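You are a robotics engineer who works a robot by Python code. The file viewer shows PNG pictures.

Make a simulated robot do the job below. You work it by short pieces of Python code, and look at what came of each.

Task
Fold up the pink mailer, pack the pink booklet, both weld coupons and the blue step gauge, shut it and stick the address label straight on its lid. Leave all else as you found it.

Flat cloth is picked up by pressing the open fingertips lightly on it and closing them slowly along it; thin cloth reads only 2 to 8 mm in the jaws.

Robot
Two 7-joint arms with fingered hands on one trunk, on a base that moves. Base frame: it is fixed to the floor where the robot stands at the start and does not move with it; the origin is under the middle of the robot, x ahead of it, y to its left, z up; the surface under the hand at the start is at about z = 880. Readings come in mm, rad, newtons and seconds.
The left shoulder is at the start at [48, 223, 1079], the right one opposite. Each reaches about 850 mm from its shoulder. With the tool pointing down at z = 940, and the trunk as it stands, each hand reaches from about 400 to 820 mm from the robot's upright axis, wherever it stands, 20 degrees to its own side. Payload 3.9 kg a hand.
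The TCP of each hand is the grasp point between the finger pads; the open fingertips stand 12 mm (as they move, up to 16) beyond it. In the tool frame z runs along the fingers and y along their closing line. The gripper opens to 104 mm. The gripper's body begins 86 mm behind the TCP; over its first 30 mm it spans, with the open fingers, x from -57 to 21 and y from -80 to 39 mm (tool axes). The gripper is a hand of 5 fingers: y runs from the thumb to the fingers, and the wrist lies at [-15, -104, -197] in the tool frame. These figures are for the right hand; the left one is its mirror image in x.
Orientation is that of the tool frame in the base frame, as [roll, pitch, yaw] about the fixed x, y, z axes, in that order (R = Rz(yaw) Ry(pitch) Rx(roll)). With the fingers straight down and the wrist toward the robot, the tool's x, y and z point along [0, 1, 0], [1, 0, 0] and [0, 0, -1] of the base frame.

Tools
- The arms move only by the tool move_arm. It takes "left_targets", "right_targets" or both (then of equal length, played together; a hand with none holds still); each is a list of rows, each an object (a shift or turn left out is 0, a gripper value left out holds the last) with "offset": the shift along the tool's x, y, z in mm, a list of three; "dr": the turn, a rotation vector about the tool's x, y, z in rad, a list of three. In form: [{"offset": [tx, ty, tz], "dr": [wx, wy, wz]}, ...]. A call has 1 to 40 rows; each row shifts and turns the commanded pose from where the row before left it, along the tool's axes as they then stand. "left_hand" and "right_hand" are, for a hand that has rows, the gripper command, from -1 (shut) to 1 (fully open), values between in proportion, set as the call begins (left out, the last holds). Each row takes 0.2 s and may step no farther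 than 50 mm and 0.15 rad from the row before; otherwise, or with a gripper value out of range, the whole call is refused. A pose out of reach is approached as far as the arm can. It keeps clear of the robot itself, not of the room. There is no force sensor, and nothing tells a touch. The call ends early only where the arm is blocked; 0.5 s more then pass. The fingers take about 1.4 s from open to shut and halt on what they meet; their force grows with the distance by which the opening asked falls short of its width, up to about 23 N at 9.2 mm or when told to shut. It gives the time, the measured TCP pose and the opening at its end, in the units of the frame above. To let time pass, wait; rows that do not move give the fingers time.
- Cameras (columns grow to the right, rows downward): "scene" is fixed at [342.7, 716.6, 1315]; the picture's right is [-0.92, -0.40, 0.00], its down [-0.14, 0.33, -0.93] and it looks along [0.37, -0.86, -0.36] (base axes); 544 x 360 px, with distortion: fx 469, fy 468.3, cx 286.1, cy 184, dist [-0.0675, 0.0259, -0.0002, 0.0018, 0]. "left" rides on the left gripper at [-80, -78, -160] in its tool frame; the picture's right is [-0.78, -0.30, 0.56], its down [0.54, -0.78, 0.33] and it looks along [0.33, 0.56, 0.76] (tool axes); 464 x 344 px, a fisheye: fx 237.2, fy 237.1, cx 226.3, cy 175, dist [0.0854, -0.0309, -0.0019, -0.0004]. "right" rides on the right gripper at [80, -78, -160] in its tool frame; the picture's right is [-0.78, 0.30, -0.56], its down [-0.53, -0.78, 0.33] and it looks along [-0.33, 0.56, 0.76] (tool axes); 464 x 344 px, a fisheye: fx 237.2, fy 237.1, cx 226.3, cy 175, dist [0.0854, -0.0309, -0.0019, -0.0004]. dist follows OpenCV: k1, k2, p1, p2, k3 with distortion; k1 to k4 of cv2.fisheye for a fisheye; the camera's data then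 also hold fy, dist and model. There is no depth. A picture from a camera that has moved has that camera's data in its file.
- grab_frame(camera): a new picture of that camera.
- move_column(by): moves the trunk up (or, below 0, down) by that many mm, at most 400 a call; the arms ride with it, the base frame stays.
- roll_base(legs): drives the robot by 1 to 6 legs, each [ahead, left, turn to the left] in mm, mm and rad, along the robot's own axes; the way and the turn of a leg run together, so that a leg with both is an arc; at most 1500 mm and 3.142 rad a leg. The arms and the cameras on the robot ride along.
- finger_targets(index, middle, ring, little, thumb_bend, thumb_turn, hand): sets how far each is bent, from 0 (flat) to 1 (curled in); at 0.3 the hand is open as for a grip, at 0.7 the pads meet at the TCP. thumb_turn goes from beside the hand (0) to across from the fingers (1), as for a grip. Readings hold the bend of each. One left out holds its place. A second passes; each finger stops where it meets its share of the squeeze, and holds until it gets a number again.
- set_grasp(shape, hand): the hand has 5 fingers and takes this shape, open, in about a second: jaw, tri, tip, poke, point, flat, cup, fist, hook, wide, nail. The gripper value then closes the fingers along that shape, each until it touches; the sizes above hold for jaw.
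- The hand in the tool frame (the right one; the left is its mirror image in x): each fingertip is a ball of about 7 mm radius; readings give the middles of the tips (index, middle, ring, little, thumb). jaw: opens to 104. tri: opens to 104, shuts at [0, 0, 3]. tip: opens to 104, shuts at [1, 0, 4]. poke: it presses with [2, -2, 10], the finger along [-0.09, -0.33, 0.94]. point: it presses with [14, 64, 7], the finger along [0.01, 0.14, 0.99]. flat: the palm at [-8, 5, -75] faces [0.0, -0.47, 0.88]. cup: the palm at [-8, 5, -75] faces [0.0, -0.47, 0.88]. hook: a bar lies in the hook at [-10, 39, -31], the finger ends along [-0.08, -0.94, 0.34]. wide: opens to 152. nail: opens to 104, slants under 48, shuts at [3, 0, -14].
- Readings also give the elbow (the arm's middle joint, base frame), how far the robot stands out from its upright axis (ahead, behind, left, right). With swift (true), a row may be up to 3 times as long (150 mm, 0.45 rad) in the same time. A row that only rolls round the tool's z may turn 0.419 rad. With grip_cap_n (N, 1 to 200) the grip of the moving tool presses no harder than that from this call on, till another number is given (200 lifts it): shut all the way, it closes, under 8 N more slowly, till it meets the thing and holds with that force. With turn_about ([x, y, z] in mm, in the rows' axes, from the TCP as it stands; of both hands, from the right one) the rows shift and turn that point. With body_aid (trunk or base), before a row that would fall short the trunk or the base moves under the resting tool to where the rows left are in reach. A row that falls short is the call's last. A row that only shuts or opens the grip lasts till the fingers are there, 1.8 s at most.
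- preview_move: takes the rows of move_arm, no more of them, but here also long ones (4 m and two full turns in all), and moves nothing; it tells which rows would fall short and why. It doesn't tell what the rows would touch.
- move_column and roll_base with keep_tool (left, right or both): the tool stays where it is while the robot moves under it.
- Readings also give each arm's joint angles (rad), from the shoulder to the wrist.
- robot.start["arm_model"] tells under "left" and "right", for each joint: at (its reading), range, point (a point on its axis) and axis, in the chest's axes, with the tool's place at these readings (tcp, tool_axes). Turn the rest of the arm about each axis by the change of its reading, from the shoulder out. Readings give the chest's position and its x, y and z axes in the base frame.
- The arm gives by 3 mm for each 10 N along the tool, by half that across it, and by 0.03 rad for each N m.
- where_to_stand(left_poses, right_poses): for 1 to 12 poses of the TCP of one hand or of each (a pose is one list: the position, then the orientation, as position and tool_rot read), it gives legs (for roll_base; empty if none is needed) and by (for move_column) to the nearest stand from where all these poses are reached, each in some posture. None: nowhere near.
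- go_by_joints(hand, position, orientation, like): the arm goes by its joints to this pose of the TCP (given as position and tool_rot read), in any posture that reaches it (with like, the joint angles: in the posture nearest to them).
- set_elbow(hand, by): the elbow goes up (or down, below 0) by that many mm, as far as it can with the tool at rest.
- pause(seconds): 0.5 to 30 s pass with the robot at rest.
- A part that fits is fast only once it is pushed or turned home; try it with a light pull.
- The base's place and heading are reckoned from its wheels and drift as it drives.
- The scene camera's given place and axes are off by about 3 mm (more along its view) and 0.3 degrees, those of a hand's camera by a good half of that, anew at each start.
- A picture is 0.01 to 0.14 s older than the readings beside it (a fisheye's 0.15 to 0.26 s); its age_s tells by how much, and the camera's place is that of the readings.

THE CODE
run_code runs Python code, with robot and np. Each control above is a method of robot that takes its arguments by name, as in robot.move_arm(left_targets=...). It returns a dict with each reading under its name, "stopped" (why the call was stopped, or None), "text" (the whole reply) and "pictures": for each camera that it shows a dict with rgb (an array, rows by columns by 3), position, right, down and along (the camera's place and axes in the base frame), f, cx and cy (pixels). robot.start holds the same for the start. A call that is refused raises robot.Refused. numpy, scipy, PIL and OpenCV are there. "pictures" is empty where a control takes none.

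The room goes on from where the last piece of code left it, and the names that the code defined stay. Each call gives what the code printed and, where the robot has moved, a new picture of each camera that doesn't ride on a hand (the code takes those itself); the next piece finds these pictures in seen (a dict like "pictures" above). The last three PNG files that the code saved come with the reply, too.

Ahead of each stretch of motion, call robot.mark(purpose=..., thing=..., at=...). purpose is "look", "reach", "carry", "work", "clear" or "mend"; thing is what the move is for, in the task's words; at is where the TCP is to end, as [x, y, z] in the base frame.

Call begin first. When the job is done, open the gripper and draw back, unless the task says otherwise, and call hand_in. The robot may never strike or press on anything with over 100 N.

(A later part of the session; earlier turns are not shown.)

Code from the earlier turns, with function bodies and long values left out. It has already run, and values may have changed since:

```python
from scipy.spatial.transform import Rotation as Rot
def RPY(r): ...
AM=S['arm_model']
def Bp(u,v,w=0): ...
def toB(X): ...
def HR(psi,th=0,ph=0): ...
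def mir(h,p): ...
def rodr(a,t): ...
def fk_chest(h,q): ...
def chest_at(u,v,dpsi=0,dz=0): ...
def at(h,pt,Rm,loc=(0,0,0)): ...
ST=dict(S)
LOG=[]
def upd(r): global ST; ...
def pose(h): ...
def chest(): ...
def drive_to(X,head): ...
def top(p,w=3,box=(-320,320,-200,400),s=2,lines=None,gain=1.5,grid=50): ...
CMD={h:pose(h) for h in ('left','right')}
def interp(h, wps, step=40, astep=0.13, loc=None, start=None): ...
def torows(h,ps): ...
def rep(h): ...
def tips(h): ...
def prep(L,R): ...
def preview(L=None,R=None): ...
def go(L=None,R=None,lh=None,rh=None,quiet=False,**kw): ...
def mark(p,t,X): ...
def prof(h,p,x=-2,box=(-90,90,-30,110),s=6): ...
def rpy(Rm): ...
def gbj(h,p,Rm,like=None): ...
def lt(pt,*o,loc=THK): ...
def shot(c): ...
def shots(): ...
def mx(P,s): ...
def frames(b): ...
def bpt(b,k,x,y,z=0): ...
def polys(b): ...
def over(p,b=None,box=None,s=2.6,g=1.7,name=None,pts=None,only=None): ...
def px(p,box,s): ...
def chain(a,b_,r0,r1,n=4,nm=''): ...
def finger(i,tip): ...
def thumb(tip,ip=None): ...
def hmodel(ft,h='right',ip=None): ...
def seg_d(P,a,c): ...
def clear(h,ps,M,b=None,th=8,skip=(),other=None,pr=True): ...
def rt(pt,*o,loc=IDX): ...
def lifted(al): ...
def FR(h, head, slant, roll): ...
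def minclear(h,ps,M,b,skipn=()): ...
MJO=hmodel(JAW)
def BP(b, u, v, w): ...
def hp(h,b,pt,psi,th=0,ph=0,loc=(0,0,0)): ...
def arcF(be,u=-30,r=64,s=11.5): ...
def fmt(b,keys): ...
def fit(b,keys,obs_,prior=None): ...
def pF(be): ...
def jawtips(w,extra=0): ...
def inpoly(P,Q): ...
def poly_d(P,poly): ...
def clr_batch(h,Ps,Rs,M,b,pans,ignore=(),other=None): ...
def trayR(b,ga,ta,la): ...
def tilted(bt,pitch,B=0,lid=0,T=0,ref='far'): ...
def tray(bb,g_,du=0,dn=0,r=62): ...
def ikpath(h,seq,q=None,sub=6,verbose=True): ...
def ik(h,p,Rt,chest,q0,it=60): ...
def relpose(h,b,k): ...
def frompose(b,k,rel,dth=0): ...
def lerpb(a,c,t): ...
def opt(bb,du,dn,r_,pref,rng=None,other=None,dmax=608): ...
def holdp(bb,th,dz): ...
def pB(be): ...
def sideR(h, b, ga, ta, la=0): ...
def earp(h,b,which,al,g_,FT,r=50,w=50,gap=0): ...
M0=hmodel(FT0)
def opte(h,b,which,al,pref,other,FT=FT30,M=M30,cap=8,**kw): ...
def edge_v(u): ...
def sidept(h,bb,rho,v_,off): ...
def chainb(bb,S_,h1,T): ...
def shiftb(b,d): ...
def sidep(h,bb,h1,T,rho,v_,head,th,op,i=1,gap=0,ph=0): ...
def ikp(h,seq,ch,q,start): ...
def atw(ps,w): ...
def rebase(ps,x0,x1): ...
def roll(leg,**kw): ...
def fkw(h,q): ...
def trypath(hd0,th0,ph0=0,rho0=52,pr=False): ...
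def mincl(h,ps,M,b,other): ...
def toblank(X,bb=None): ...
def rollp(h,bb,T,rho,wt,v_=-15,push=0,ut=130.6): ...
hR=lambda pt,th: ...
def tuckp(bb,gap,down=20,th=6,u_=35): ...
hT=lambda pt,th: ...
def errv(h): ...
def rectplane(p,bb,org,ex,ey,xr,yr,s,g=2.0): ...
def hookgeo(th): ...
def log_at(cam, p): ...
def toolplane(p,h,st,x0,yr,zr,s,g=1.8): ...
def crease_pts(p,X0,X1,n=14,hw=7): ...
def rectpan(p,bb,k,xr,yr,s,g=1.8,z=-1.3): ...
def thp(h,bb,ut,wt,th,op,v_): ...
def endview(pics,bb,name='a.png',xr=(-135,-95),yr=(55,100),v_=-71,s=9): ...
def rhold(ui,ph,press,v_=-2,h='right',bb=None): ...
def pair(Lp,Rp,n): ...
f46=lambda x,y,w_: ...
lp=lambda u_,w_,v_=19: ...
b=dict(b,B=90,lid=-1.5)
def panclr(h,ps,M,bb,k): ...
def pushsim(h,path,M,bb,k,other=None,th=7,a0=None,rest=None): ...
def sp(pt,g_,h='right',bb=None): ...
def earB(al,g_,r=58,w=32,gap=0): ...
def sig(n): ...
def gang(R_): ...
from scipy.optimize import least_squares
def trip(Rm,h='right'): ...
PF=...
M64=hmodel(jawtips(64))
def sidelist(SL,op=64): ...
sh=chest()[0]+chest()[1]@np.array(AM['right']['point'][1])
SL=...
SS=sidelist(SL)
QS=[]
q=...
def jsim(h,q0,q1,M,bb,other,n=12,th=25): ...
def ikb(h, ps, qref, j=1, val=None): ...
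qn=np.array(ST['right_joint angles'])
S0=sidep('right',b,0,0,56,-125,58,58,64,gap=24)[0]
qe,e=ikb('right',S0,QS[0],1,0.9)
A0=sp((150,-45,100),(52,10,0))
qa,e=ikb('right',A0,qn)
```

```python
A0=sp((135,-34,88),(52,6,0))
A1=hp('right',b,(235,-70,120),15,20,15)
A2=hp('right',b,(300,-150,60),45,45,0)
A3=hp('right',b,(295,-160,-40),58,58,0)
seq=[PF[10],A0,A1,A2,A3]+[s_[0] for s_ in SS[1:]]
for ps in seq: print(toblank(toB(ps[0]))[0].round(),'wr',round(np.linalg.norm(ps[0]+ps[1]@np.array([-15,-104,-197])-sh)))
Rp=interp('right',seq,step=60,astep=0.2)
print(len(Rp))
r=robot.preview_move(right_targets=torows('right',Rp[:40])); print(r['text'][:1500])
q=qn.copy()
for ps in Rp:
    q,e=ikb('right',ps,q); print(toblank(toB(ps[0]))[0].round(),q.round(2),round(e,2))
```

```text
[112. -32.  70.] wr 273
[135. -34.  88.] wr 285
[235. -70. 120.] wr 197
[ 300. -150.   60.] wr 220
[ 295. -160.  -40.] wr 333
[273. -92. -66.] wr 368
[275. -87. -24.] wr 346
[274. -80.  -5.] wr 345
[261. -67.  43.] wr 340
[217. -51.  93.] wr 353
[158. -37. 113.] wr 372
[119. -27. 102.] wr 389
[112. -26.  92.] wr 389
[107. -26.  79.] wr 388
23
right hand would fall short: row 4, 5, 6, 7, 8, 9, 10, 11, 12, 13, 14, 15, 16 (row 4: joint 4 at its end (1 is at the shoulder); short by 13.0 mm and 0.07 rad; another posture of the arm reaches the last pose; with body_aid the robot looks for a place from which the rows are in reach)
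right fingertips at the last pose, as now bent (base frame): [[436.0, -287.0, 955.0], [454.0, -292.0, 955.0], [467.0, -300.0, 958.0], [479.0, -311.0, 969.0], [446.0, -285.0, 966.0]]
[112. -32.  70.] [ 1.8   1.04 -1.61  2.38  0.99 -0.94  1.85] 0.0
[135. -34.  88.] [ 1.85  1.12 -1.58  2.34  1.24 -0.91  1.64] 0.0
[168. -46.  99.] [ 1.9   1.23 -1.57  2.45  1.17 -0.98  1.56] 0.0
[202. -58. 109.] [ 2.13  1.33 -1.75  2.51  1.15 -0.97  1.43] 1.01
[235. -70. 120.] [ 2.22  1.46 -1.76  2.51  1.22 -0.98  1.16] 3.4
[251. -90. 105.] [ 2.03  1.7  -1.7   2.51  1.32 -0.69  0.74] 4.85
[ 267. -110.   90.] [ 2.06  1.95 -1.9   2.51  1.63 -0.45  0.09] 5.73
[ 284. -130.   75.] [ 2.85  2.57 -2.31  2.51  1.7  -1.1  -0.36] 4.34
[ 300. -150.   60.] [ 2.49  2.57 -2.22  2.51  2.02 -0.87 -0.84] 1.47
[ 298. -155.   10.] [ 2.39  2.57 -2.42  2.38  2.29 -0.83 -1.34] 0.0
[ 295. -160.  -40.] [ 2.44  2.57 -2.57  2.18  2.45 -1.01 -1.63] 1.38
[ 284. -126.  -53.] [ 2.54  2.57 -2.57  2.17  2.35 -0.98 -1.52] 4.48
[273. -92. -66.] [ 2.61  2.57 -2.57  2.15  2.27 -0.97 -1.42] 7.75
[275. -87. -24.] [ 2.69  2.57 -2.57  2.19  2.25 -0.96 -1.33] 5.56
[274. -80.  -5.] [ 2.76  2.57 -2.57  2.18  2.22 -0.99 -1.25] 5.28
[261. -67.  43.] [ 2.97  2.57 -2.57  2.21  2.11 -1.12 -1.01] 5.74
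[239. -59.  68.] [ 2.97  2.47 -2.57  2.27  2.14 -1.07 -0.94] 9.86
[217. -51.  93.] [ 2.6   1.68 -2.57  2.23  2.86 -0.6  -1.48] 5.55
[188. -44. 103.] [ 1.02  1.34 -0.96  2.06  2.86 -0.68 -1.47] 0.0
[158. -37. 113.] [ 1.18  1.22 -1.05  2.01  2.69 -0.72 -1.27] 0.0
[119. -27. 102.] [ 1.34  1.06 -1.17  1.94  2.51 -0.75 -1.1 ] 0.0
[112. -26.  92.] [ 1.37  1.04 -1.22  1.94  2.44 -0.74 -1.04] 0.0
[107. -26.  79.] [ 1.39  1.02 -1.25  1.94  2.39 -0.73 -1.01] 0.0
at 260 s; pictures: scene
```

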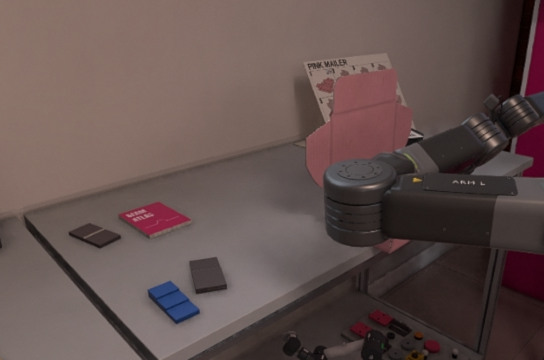

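```python
import itertools,time
t0=time.time()
def jmin(h,q0,q1,M,bb,other,n=14):
    m=99; L=0; last=None
    for t in np.linspace(0,1,n+1):
        ps,pts=fkw(h,q0+(q1-q0)*t); m=min(m,mincl(h,ps,M,bb,other))
        if last is not None: L+=np.linalg.norm(ps[0]-last)
        last=ps[0]
        if m<5: break
    return m,L
ends=[]
for v_,val in [(-135,0.5),(-135,0.8)]:
    S0=sidep('right',b,0,0,58,v_,58,58,64,gap=24)[0]; qe,e=ikb('right',S0,QS[0],1,val); ends.append((v_,val,S0,qe))
res=[]
for u_,v_,w_ in itertools.product((200,260,320),(-60,-10),(110,160)):
    for att in [('s',50,20,0),('h',60,15,0),('h',90,20,0),('h',75,35,0)]:
        A=sp((u_,v_,w_),att[1:]) if att[0]=='s' else hp('right',b,(u_,v_,w_),*att[1:])
        wr=np.linalg.norm(A[0]+A[1]@np.array([-15,-104,-197])-sh)
        if wr<275: continue
        q=qn.copy(); ok=True
        for ps in interp('right',[A0,A],step=70,astep=0.4):
            q,e=ikb('right',ps,q,2,-1.4)
            if e>0.3: ok=False;break
        if not ok: continue
        for v2,val,S0,qe in ends:
            m,L=jmin('right',q,qe,M64,b,(CMD['left'],MJO))
            if m>=5: res.append((round(m),round(L+np.linalg.norm(A[0]-A0[0])),(u_,v_,w_),att,v2,val,q.round(2).tolist()))
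    if time.time()-t0>100: print('cut',u_,v_,w_); break
for x in sorted(res,key=lambda x:x[1])[:25]: print(x)
```

```text
(9, 428, (260, -60, 110), ('h', 75, 35, 0), -135, 0.8, [1.56, 1.58, -1.4, 2.11, 2.67, -0.77, -1.19])
(15, 440, (260, -60, 110), ('s', 50, 20, 0), -135, 0.8, [1.76, 1.46, -1.4, 2.13, 1.98, -1.07, 0.83])
(11, 478, (260, -60, 160), ('h', 75, 35, 0), -135, 0.8, [1.73, 1.56, -1.4, 2.09, 2.63, -0.84, -1.0])
(7, 482, (260, -60, 160), ('h', 90, 20, 0), -135, 0.8, [1.86, 1.34, -1.4, 1.92, 2.49, -1.21, -0.92])
(13, 486, (260, -60, 160), ('s', 50, 20, 0), -135, 0.8, [1.92, 1.42, -1.4, 2.08, 2.05, -1.18, 0.88])
(8, 503, (320, -60, 110), ('h', 75, 35, 0), -135, 0.8, [1.55, 1.66, -1.4, 1.98, 2.76, -0.96, -1.32])
(6, 508, (320, -60, 110), ('h', 90, 20, 0), -135, 0.8, [1.71, 1.46, -1.4, 1.86, 2.52, -1.28, -1.15])
(8, 510, (260, -60, 160), ('h', 75, 35, 0), -135, 0.5, [1.73, 1.56, -1.4, 2.09, 2.63, -0.84, -1.0])
(11, 511, (320, -60, 110), ('s', 50, 20, 0), -135, 0.8, [1.76, 1.57, -1.4, 2.03, 2.09, -1.15, 0.61])
(17, 520, (320, -60, 110), ('h', 60, 15, 0), -135, 0.8, [1.79, 1.63, -1.4, 2.16, 2.12, -0.97, -0.52])
(6, 541, (320, -60, 110), ('s', 50, 20, 0), -135, 0.5, [1.76, 1.57, -1.4, 2.03, 2.09, -1.15, 0.61])
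(6, 541, (320, -60, 110), ('h', 75, 35, 0), -135, 0.5, [1.55, 1.66, -1.4, 1.98, 2.76, -0.96, -1.32])
(14, 548, (320, -60, 160), ('h', 75, 35, 0), -135, 0.8, [1.73, 1.64, -1.4, 1.96, 2.72, -1.02, -1.14])
(14, 551, (320, -60, 160), ('s', 50, 20, 0), -135, 0.8, [1.92, 1.52, -1.4, 1.98, 2.13, -1.28, 0.69])
(11, 551, (320, -60, 160), ('h', 90, 20, 0), -135, 0.8, [1.85, 1.42, -1.4, 1.81, 2.54, -1.36, -1.04])
(16, 562, (320, -60, 160), ('h', 60, 15, 0), -135, 0.8, [1.96, 1.58, -1.4, 2.11, 2.16, -1.1, -0.42])
(9, 580, (320, -60, 160), ('h', 75, 35, 0), -135, 0.5, [1.73, 1.64, -1.4, 1.96, 2.72, -1.02, -1.14])
at 260 s; pictures: none, as the robot has not moved
```

```python
A=sp((275,-70,105),(50,22,0))
q=qn.copy()
for ps in interp('right',[A0,A],step=50,astep=0.4): q,e=ikb('right',ps,q,2,-1.5)
print(q.round(2),e)
S0=sidep('right',b,0,0,60,-150,58,58,64,gap=22)[0]; qe,e=ikb('right',S0,QS[0],1,0.75); print(qe.round(2))
jsim('right',q,qe,M64,b,(CMD['left'],MJO),th=30)
Rp=interp('right',[(*PF[10],20),A0,A],step=40)
for ps in Rp: print(toblank(toB(ps[0]))[0].round(),clear('right',ps,M0,b,10))
preview(None,Rp)
```

```text
[ 1.84  1.5  -1.5   2.12  2.04 -1.09  0.75] 2.2208095856512955e-05
[-0.83  0.75  0.4   2.16  2.72 -0.86 -2.01]
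0.0 [275. -70. 105.] elb [ 547. -458.  209.] wr [ 389. -206.  265.] []
0.08 [251. -86.  86.] elb [ 544. -438.  201.] wr [ 370. -193.  243.] []
0.17 [ 227. -103.   69.] elb [ 540. -420.  185.] wr [ 353. -184.  218.] []
0.25 [ 205. -120.   55.] elb [ 535. -408.  161.] wr [ 338. -179.  189.] ['oR/t2 23', 'oR/t3 25', 'sR/t3 25', 'sR/t2 26', 'iR/t3 25', 'iR/t2 30']
0.33 [ 186. -136.   44.] elb [ 528. -405.  131.] wr [ 328. -179.  158.] ['oR/t3 20', 'oR/t2 25']
0.42 [ 171. -148.   35.] elb [ 521. -412.   99.] wr [ 323. -184.  126.] ['F/f2 23', 'F/t3 25', 'eFR/f2 23', 'eFR/t3 24', 'oR/t3 23', 'oR/f3 26']
0.5 [ 161. -157.   28.] elb [ 513. -429.   68.] wr [ 323. -195.   94.] ['F/f3 19', 'F/t3 20', 'eFR/f3 19', 'eFR/t3 20', 'oR/t3 29']
0.58 [ 157. -161.   21.] elb [ 504. -456.   40.] wr [ 328. -211.   62.] ['F/f3 23', 'F/t3 23', 'eFR/f3 22', 'eFR/t3 23']
0.67 [ 162. -162.   12.] elb [ 495. -493.   20.] wr [ 339. -233.   31.] ['iR/palm 25']
0.75 [ 177. -160.   -0.] elb [ 485. -537.    9.] wr [ 355. -263.    2.] ['oR/t3 28']
0.83 [ 202. -159.  -17.] elb [ 474. -586.   10.] wr [ 375. -301.  -21.] ['oR/t3 24', 'oR/f3 28', 'sR/t3 26', 'sR/f3 28', 'iR/t3 27', 'iR/f3 29']
0.92 [ 237. -162.  -38.] elb [ 462. -635.   24.] wr [ 399. -345.  -37.] []
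1.0 [ 283. -173.  -59.] elb [ 450. -682.   52.] wr [ 424. -395.  -43.] []
[112. -32.  70.] ['eFR/th -7', 'eFR/t1 -6']
[135. -34.  88.] ['eFR/t0 5', 'eFR/tt 7']
[170. -43.  92.] []
[205. -52.  96.] []
[240. -61. 101.] []
[275. -70. 105.] []
6 rows: every row is in reach
right fingertips at the last pose, as now bent (base frame): [[339.0, -423.0, 985.0], [335.0, -436.0, 973.0], [331.0, -448.0, 966.0], [329.0, -468.0, 963.0], [348.0, -434.0, 981.0]]
at 262 s; pictures: scene
```

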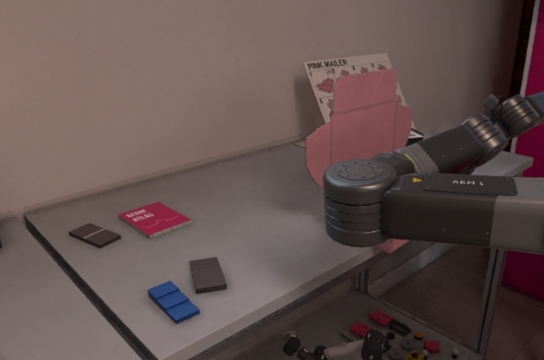

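```python
mark('reach','pink mailer: right side flap, from below',SS[1][0][0])
r=go(None,Rp[:2],quiet=True)
if not r['stopped']: r=go(None,Rp[2:],rh=64/52-1)
P_=shots()
qa=np.array(ST['right_joint angles'])
print(jmin('right',qa,qe,M64,b,(CMD['left'],MJO),n=30))
over(P_['right'],b,s=2.4,name='b.png'); over(P_['left'],b,s=2.4,name='c.png')
```

```text
right tcp [ 237.6 -172.7  102.1] err [ 0.9 -1.6 -2.9] rot err 0.005 w 67.0 q [ 1.82  1.51 -1.5   2.13  2.03 -1.07  0.74] elb [ 551. -463.  212.]
(22.0, np.float64(320.12788470056404))
at 265 s; pictures: scene, b.png, c.png
```

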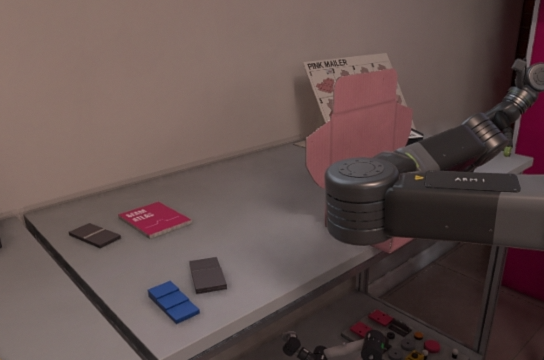

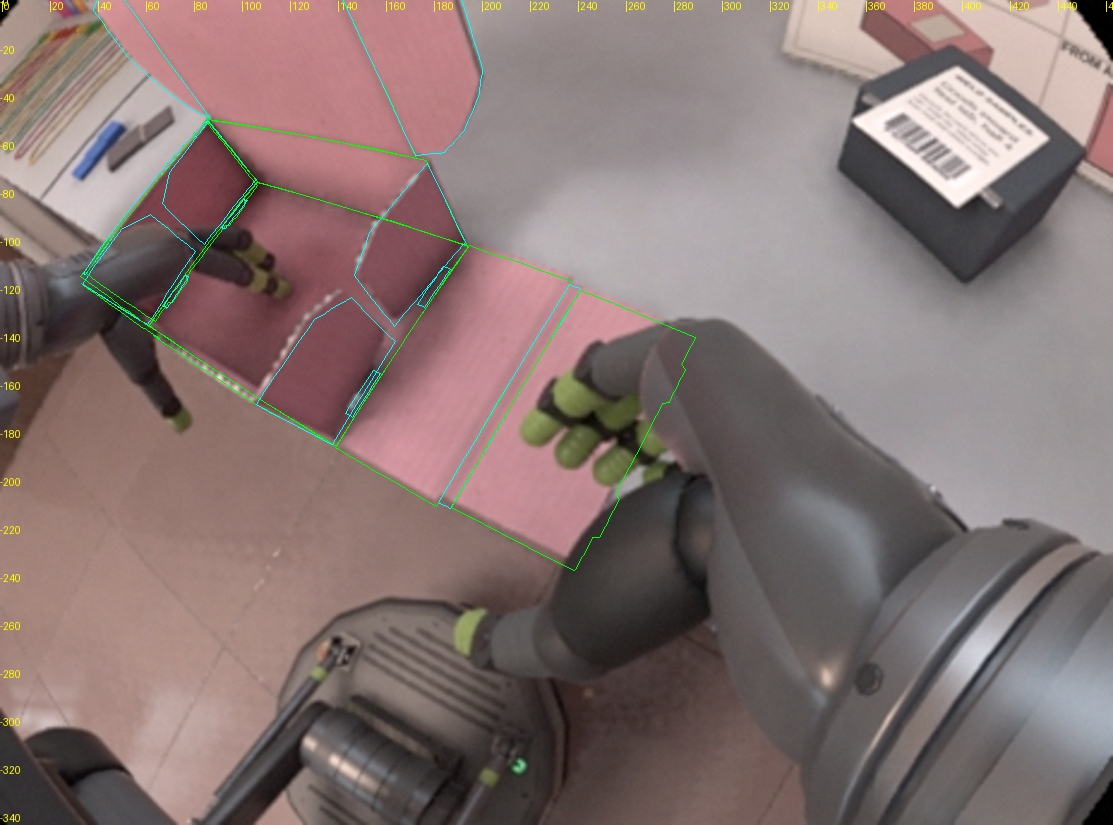

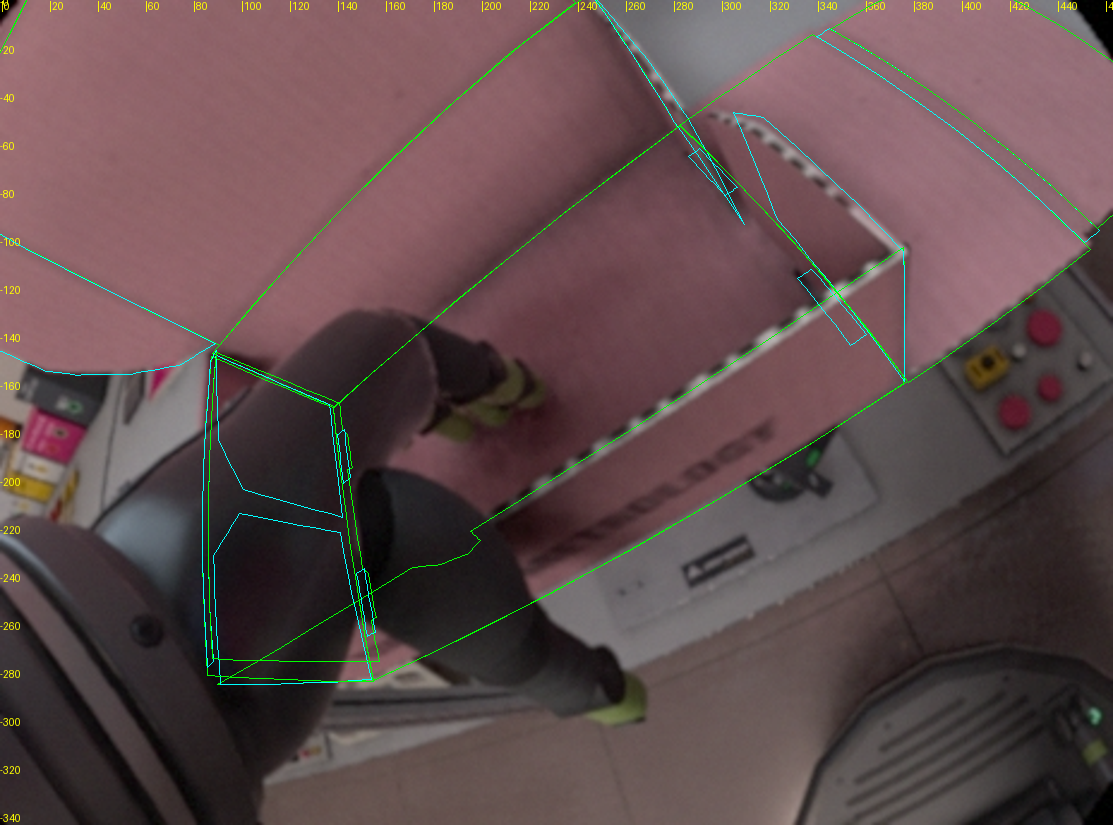

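```python
b['eFR']=95; b['F']=85.7
r=gbj('right',*S0,like=qe)
rep('left')
P_=shots()
over(P_['right'],b,s=2.4,name='b.png'); over(P_['left'],b,s=2.4,name='c.png')
Rp=interp('right',[s_[0] for s_ in SS[1:]],step=30)
preview(None,Rp)
```

```text
right tcp [ 236.2 -273.9  -59.1] err [-0.   0.8 -0.4] rot err 0.004 w 66.8 q [-0.78  0.67  0.41  2.14  2.61 -0.9  -1.92] elb [ 431. -686.   39.]
left tcp [ -35.8 -143.5   15.9] err [ 2.  -2.1  8.4] rot err 0.023 w 97.7 q [ 1.62  0.49 -1.48  2.26  0.92 -1.72  1.62] elb [-359. -197.  188.]
18 rows: every row is in reach
right fingertips at the last pose, as now bent (base frame): [[450.0, -255.0, 978.0], [466.0, -261.0, 978.0], [481.0, -269.0, 981.0], [492.0, -280.0, 993.0], [431.0, -317.0, 933.0]]
at 274 s; pictures: scene, b.png, c.png
```

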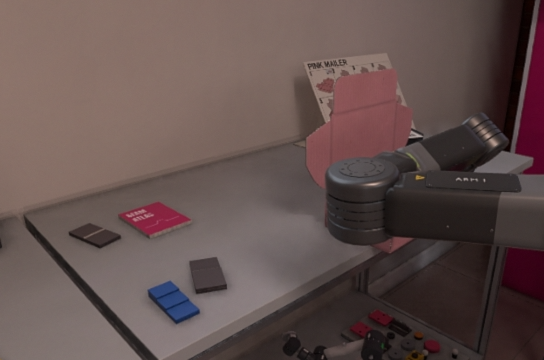

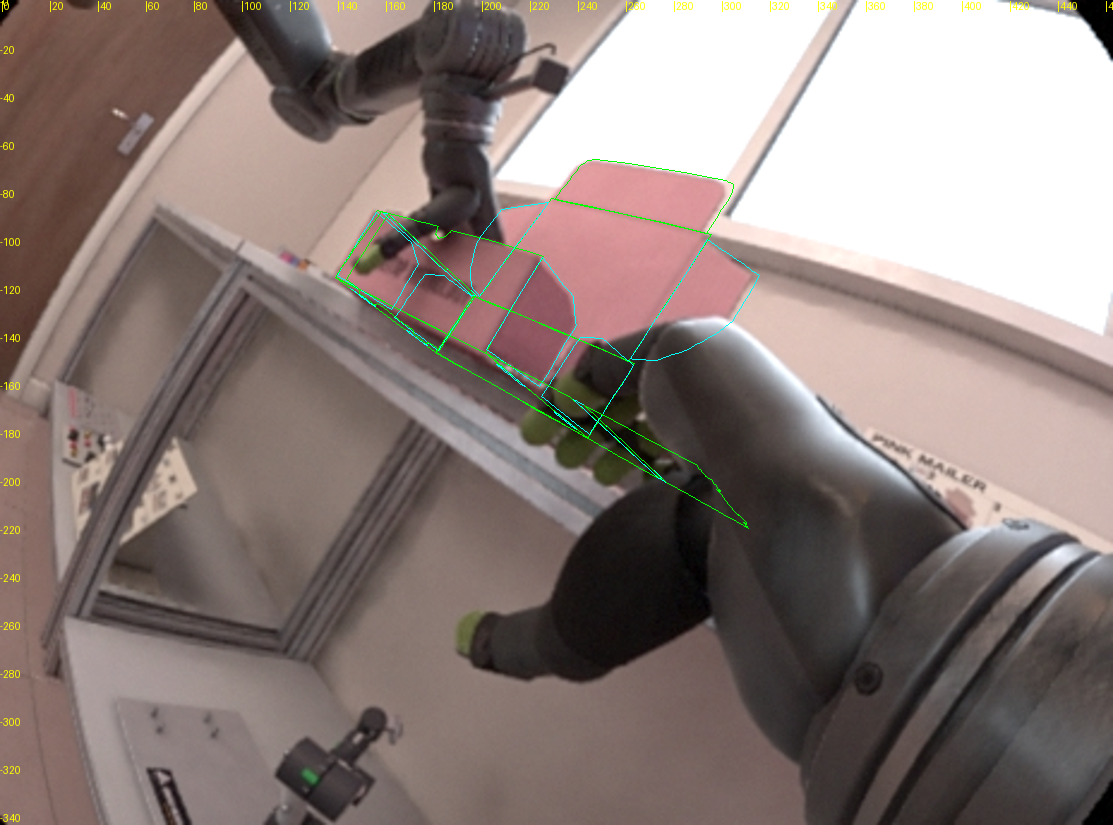

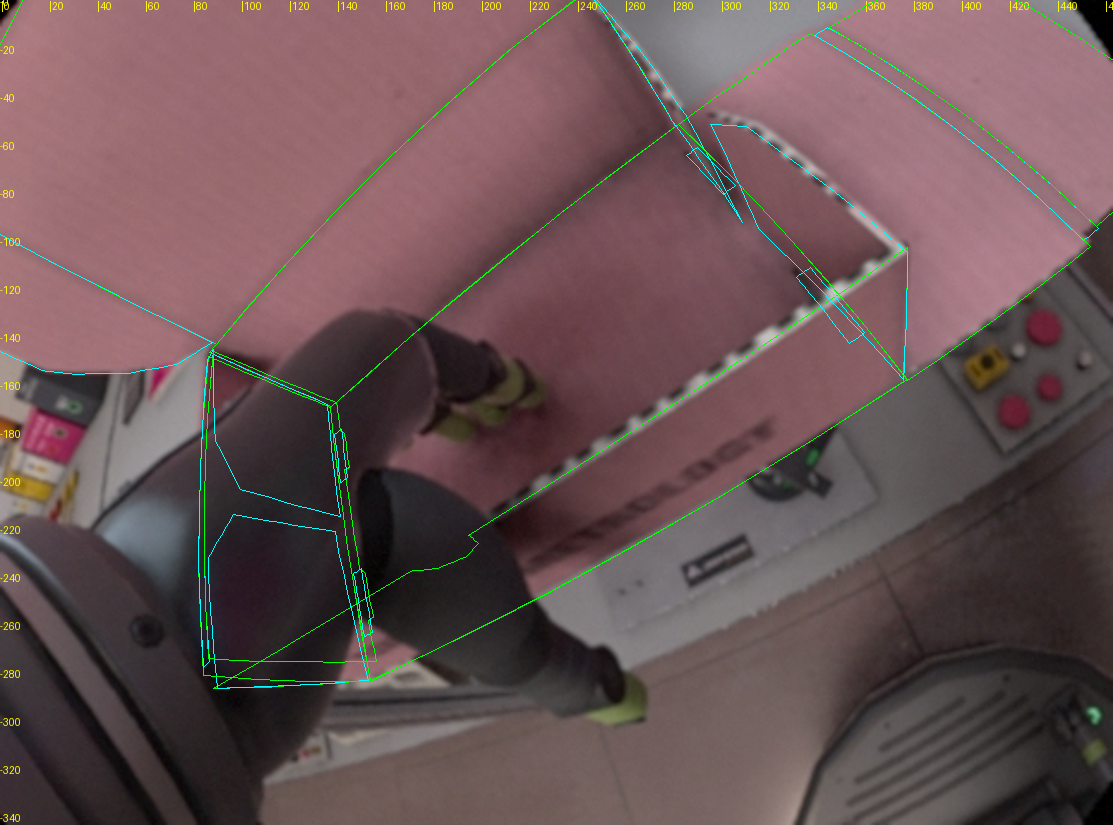

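```python
mark('work','pink mailer: raise right side wall',SS[-1][0][0])
Rp=interp('right',[SS[0][0],SS[1][0]],step=30)
Rp+=interp('right',[s_[0] for s_ in SS[2:6]],step=20,start=SS[1][0])
r=go(None,Rp)
rep('left')
P_=shots()
over(P_['right'],SS[5][1],s=2.4,name='b.png'); over(P_['left'],SS[5][1],s=2.4,name='c.png')
```

```text
right tcp [ 182.4 -149.4   93.2] err [ 1.7 -1.4  0.1] rot err 0.004 w 67.1 q [ 0.2   1.08 -0.02  2.09  2.44 -0.84 -1.15] elb [ 512. -468.   53.]
left tcp [ -36.5 -142.    15.7] err [ 1.3 -0.6  8.2] rot err 0.025 w 97.5 q [ 1.62  0.49 -1.48  2.27  0.92 -1.72  1.62] elb [-359. -197.  188.]
at 279 s; pictures: scene, b.png, c.png
```

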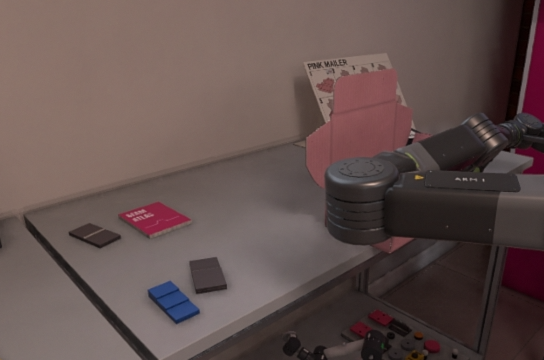

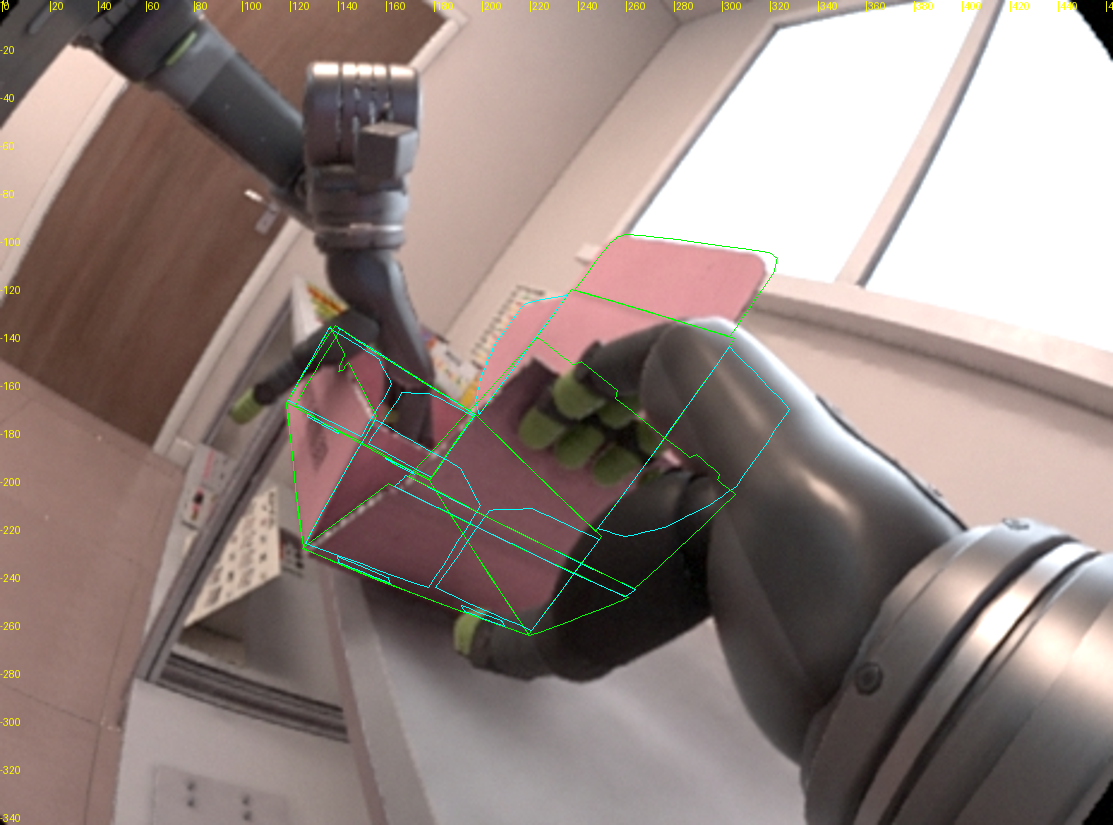

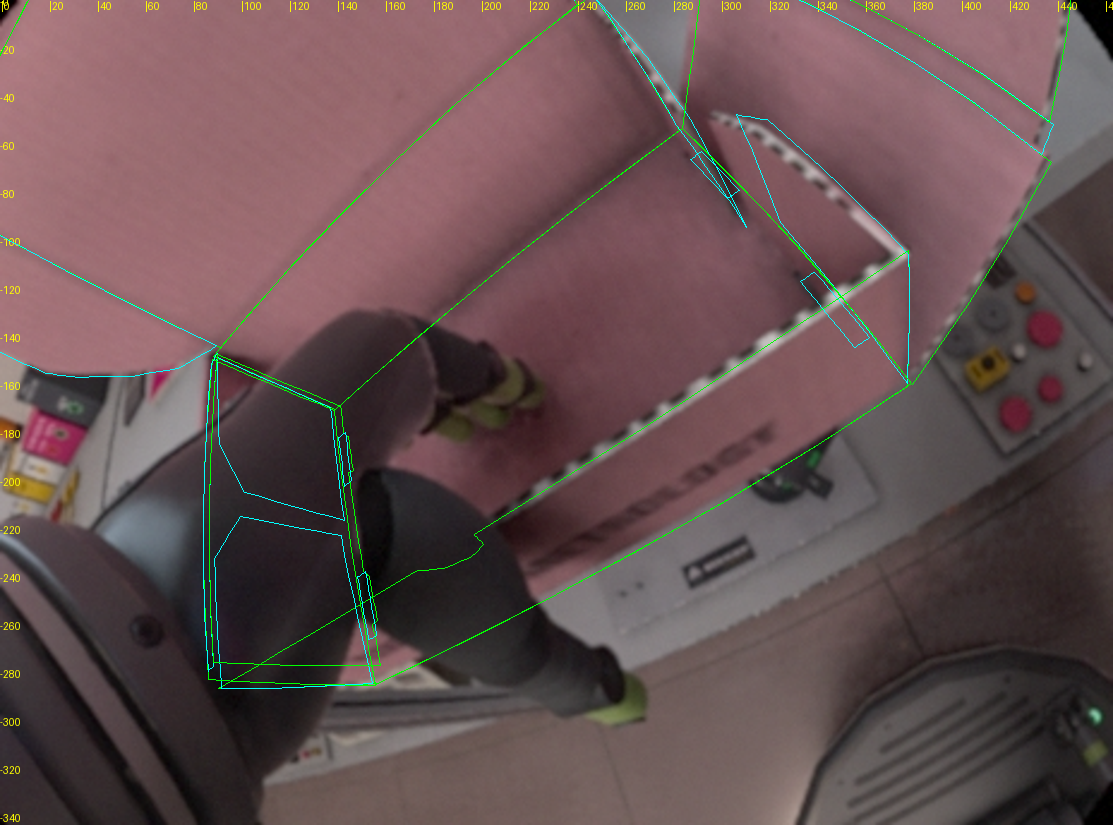

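```python
SS=sidelist(SL)
for x,(ps,bc,M) in list(zip(SL,SS))[6:]: print(clear('left',CMD['left'],MJO,bc,15),clear('right',ps,M,bc,9,other=(CMD['left'],MJO)))
Rp=interp('right',[s_[0] for s_ in SS[6:]],step=16)
r=go(None,Rp)
rep('left')
P_=shots()
over(P_['right'],SS[-1][1],s=2.4,name='b.png'); over(P_['left'],SS[-1][1],s=2.4,name='c.png')
print(toblank(tips('right')).round(1))
```

```text
['base/t1 -8', 'base/t0 -7', 'F/th 0', 'table/t1 -6', 'table/t0 -5'] ['iR/t0 -1', 'iR/t1 0']
['base/t1 -8', 'base/t0 -7', 'F/th 0', 'table/t1 -6', 'table/t0 -5'] ['iR/t1 -0', 'iR/t0 1']
['base/t1 -8', 'base/t0 -7', 'F/th 0', 'table/t1 -6', 'table/t0 -5'] ['iR/t1 0', 'iR/t0 1']
['base/t1 -8', 'base/t0 -7', 'F/th 0', 'iR/knuck 12', 'table/t1 -6', 'table/t0 -5'] ['oR/tt 7', 'iR/t1 0', 'iR/t0 1']
right tcp [  74.1 -113.7   81. ] err [1.  0.5 1.7] rot err 0.004 w 67.9 q [ 0.95  0.83 -0.66  1.94  2.01 -1.   -0.76] elb [ 458. -322.   65.]
left tcp [ -36.8 -142.5   15.9] err [ 1.  -1.2  8.4] rot err 0.027 w 97.7 q [ 1.62  0.49 -1.48  2.27  0.92 -1.72  1.62] elb [-358. -197.  186.]
[[ 73.4 -30.9 100. ]
 [ 73.5 -14.  100.7]
 [ 75.2   2.8 103.4]
 [ 84.3  15.5 111.9]
 [138.1 -25.2  54.3]]
at 284 s; pictures: scene, b.png, c.png
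```

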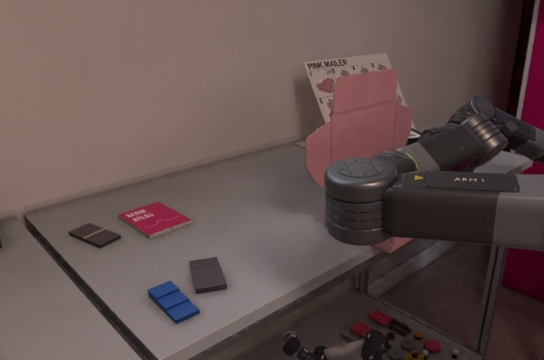

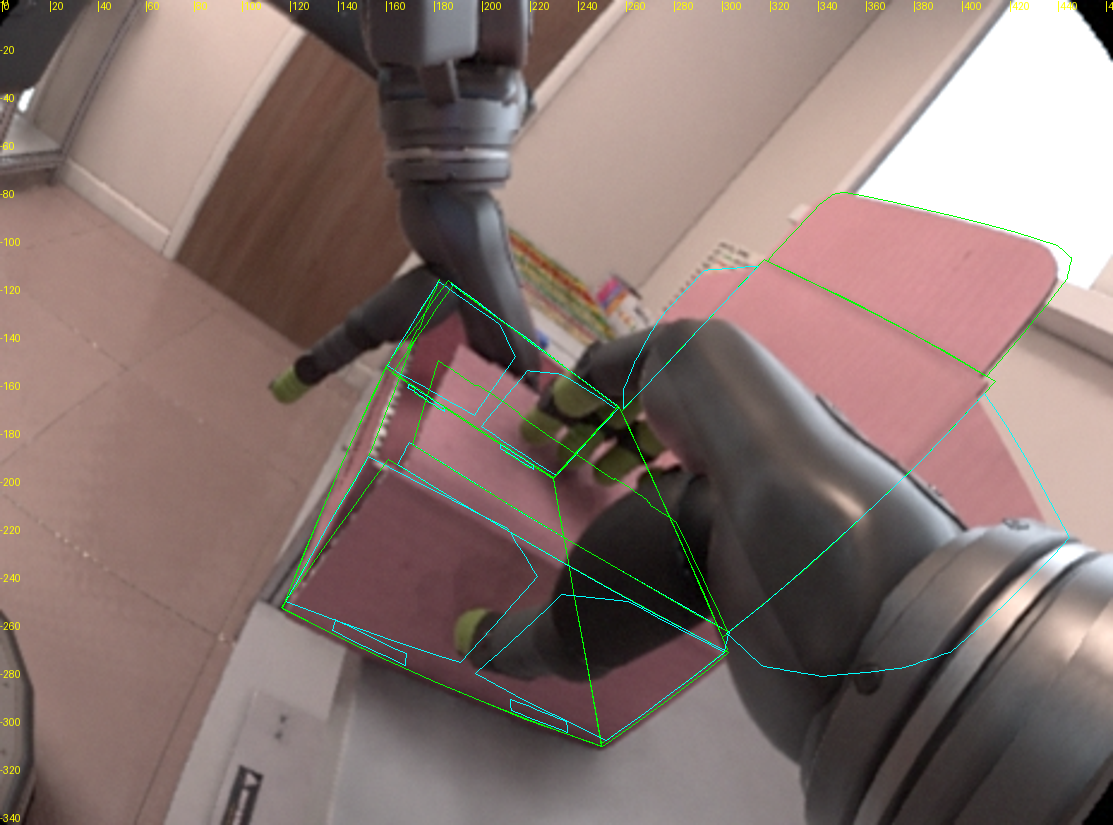

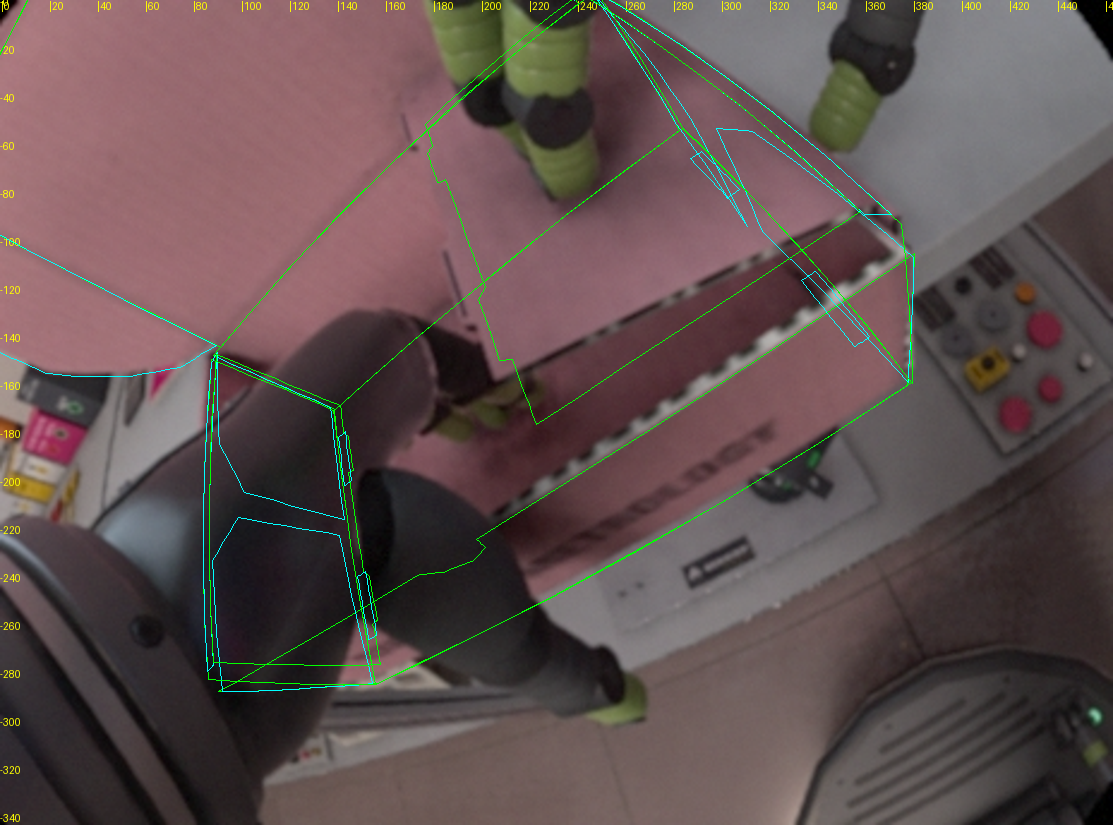

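```python
last=None
for i,r_ in enumerate(LOG):
    t=r_.get('time_s')
    if t and 165<t<228:
        p=np.array(r_['left_position']); Rm=Rot.from_euler('xyz',r_['left_tool_rot']).as_matrix()
        key=(tuple(p.round()),round(r_['left_width']))
        if key==last: continue
        last=key
        tp=toblank(toB(p+np.array(r_['left_fingertips'])@Rm.T))
        print(i,t,'th',round(np.degrees(np.arcsin(Rm[2,1])),1),'op',r_['left_width'],'mid',tp[1].round(1),'thumb',tp[4].round(1))
for T,rho,wt in [(105,40,46),(122,38,42),(138,38,40),(153,36,42),(168,34,46),(180,32,48)]:
    ps,bc,M,op,th=rollp('right',b,T,rho,wt,-15,0,128)
    tp=toblank(toB(ps[0]+jawtips(op)@ps[1].T))
    print(T,round(op),round(th),tp[1].round(1),tp[4].round(1),clear('right',ps,M,bc,5,other=(CMD['left'],MJO)))
```

```text
207 167.0 th 0.1 op 59.7 mid [-32.9 -19.9 108.5] thumb [-106.4  -36.5  109.3]
211 170.6 th 20.0 op 60.5 mid [-13.6   3.   84.9] thumb [-84.5 -14.   59.8]
213 171.8 th 11.8 op 41.1 mid [-28.7   0.9  66.9] thumb [-80.6 -14.9  57.2]
215 173.0 th 3.1 op 36.4 mid [-31.3   2.4  55.7] thumb [-83.3 -13.2  53. ]
217 174.1 th -3.1 op 29.9 mid [-47.6   0.2  48. ] thumb [-80.  -13.8  49.6]
219 177.3 th -7.9 op 16.8 mid [-60.4  -2.5  44.5] thumb [-80.3 -16.1  48.4]
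221 178.5 th -9.7 op 14.1 mid [-61.2  -0.5  41.4] thumb [-79.6 -13.   46.3]
223 179.9 th -11.2 op 11.7 mid [-60.6  -1.5  37.6] thumb [-79.  -14.6  39.3]
225 183.4 th -12.2 op 26.0 mid [-50.5  -0.4  25.6] thumb [-88.6 -14.5  35.4]
227 188.6 th 4.0 op 22.2 mid [-69.5   7.7  99.3] thumb [-107.7   -6.5   98.3]
231 190.9 th 3.3 op 23.4 mid [-91.6   4.   90.3] thumb [-129.4   -8.    87.9]
233 192.9 th 3.5 op 23.3 mid [-89.9   4.6  88.5] thumb [-128.7   -7.8   85.9]
237 196.6 th 3.5 op 22.3 mid [-90.4   3.6  87.6] thumb [-127.7   -8.8   86. ]
239 197.8 th 3.8 op 24.2 mid [-91.1   2.6  87.3] thumb [-127.9   -9.1   83.5]
243 201.7 th 3.0 op 23.5 mid [-90.2   3.6  83.4] thumb [-128.8   -8.8   82.4]
245 203.1 th 3.0 op 22.5 mid [-90.5   3.2  74.8] thumb [-130.4   -8.7   74.2]
249 207.2 th 3.0 op 23.3 mid [-92.8   8.7  75.2] thumb [-131.7   -4.4   74. ]
253 211.3 th 3.0 op 23.2 mid [-90.3  12.8  72.8] thumb [-129.1   -0.3   71.6]
255 214.1 th 3.0 op 22.9 mid [-116.8    8.4   98.5] thumb [-155.7   -4.7   97.3]
259 216.5 th 3.2 op 25.3 mid [-109.3    8.5   82.7] thumb [-149.    -1.7   81.3]
261 220.6 th 4.0 op 25.1 mid [-115.5    7.    89.7] thumb [-155.2   -2.6   85.9]
263 223.2 th 4.1 op 23.4 mid [-117.6    7.9   88.4] thumb [-157.5   -2.    85.8]
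265 225.0 th 3.0 op 24.0 mid [-116.2    7.9   99.2] thumb [-156.2   -2.    97.4]
105 53 34 [ 71.7 -15.   84.5] [128.9 -26.   47.2] ['eFR/tt 5', 'oR/tt -2', 'oR/th 3', 'iR/t1 -0', 'iR/t0 0']
122 46 30 [ 74.9 -15.   72.6] [128.7 -26.   43.3] ['eFR/tt 4', 'oR/tt -2', 'oR/th 3', 'iR/t1 -0', 'iR/t0 0']
138 38 24 [ 79.2 -15.   61.8] [128.6 -26.   41.3] ['eFR/tt 4', 'oR/tt -2', 'oR/th 2', 'iR/t1 -0', 'iR/t0 0']
153 28 17 [ 86.6 -15.   55. ] [128.4 -26.   43.2] ['eFR/tt 4', 'oR/tt -2', 'oR/th 1', 'iR/t1 -0', 'iR/t0 0']
168 18 8 [ 94.9 -15.   50.5] [128.2 -26.   47.2] ['eFR/tt 4', 'oR/tt -2', 'oR/th -0', 'iR/t1 -0', 'iR/t0 0']
180 11 2 [101.7 -15.   49. ] [128.  -26.   49.1] ['eFR/t1 3', 'eFR/tt 4', 'eBR/t2 2', 'eBR/t3 4', 'oR/tt -3', 'oR/th -1', 'iR/t0 -0', 'iR/t1 -0']
at 284 s; pictures: none, as the robot has not moved
```

```python
mark('work','pink mailer: roll right inner flap down',rollp('right',b,180,42,42,-12,0,128)[0][0])
def rstep(T,rho,wt,push=0,ut=128.5,v_=-12):
    ps,bc,M,op,th=rollp('right',b,T,rho,wt,v_,push,ut)
    r=go(None,interp('right',[ps],step=10,astep=0.08),rh=max(-1,op/52-1),quiet=True)
    tp=toblank(tips('right'))
    print(T,'op',round(op),'th',round(th),'w',ST['right_width'],'err',errv('right').round(1),'mid',tp[1].round(1),'thumb',tp[4].round(1),'Lerr',errv('left').round(1))
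    return bc,(errv('right')[2]>6 or r['stopped'])
for T,rho,wt in [(103,41,52),(122,41,52)]:
    bc,halt=rstep(T,rho,wt)
    if halt: print('HALT'); break
P_=shots()
over(P_['right'],bc,box=(100,100,340,330),s=4.5,name='b.png'); over(P_['left'],bc,box=(160,0,420,200),s=4.2,name='c.png')
```

```text
103 op 52 th 30 w 57.2 err [ 0.6  2.2 -0.4] mid [70.8 -9.8 89.1] thumb [131.9 -20.3  53.4] Lerr [ 0.9 -1.2  8. ]
122 op 44 th 19 w 39.8 err [-0.   2.8  1.2] mid [73.8 -9.3 75. ] thumb [126.3 -20.2  57.8] Lerr [ 0.9 -1.2  8. ]
at 287 s; pictures: scene, b.png, c.png
```

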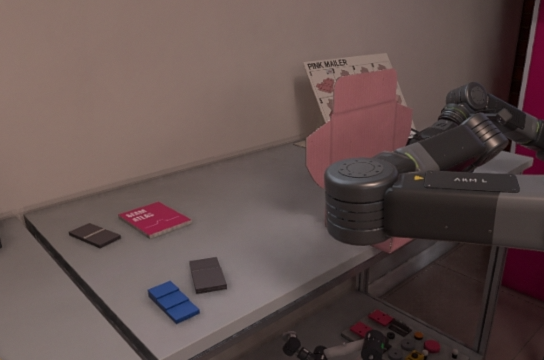

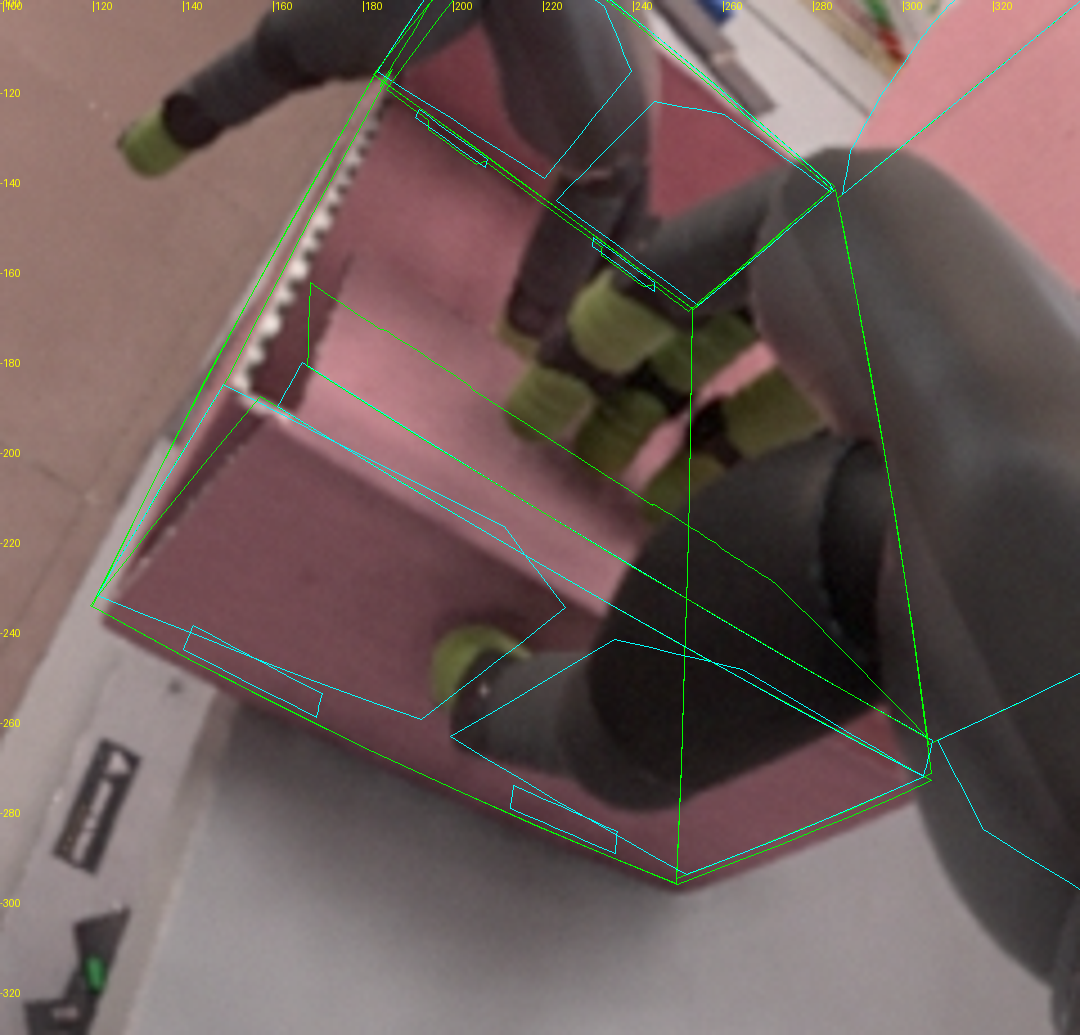

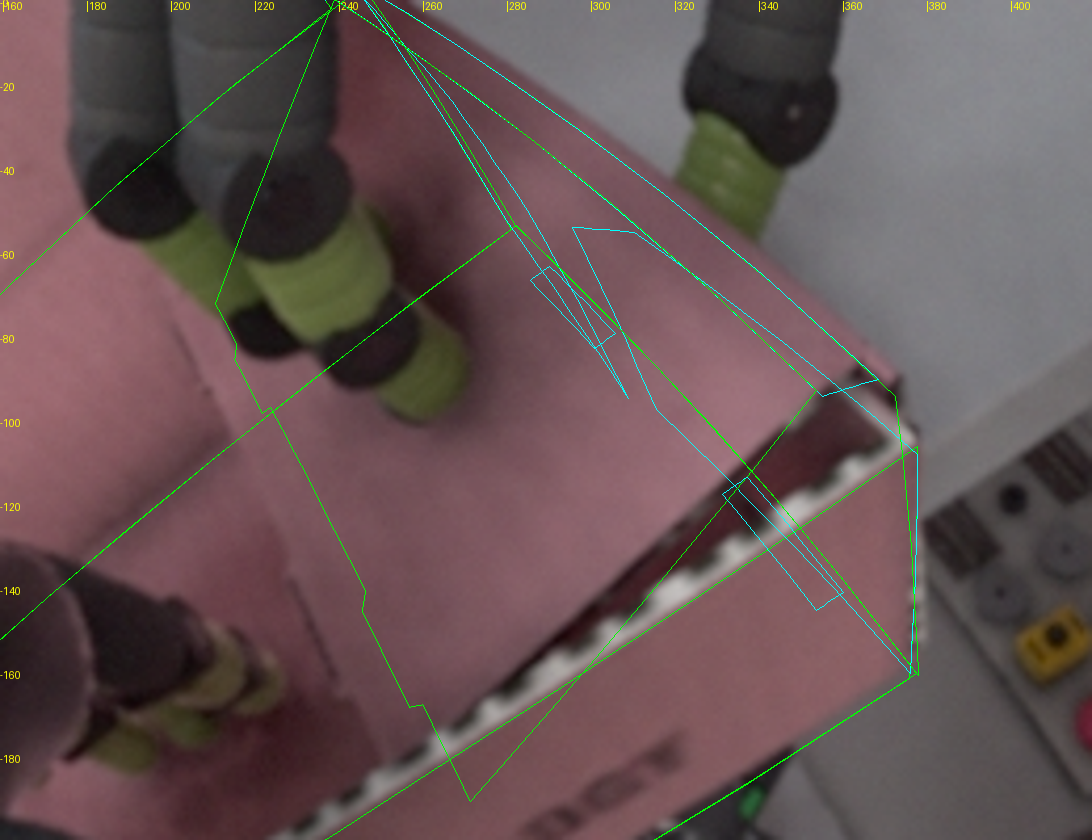

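```python
for T,rho,wt in [(138,42,52),(153,42,50),(168,42,47),(180,43,43)]:
    bc,halt=rstep(T,rho,wt,ut=129)
    if halt: print('HALT'); break
P_=shots()
over(P_['right'],bc,box=(100,100,340,330),s=4.5,name='b.png'); over(P_['left'],bc,box=(160,0,420,200),s=4.2,name='c.png')
endview([P_['left'],P_['right']],b,'a.png',xr=(95,135))
```

```text
138 op 38 th 7 w 38.6 err [0.1 1.7 0.4] mid [ 74.5 -10.4  62.6] thumb [126.5 -21.   56.2] Lerr [ 0.9 -1.1  8.1]
153 op 30 th 0 w 32.6 err [-1.5  1.6  1. ] mid [ 80.1 -11.5  53. ] thumb [125.4 -21.2  55.7] Lerr [ 3.1 -1.   7.7]
168 op 21 th -7 w 27.2 err [-1.1  1.3  2.5] mid [ 89.2 -10.3  47.4] thumb [124.7 -21.4  53.9] Lerr [ 3.6 -1.1  7.8]
180 op 13 th -10 w 21.2 err [-2.2  0.2  6.6] mid [ 95.4 -12.2  46. ] thumb [126.3 -22.   52.3] Lerr [ 0.5 -0.7  7.3]
HALT
at 293 s; pictures: scene, b.png, c.png, a.png
```

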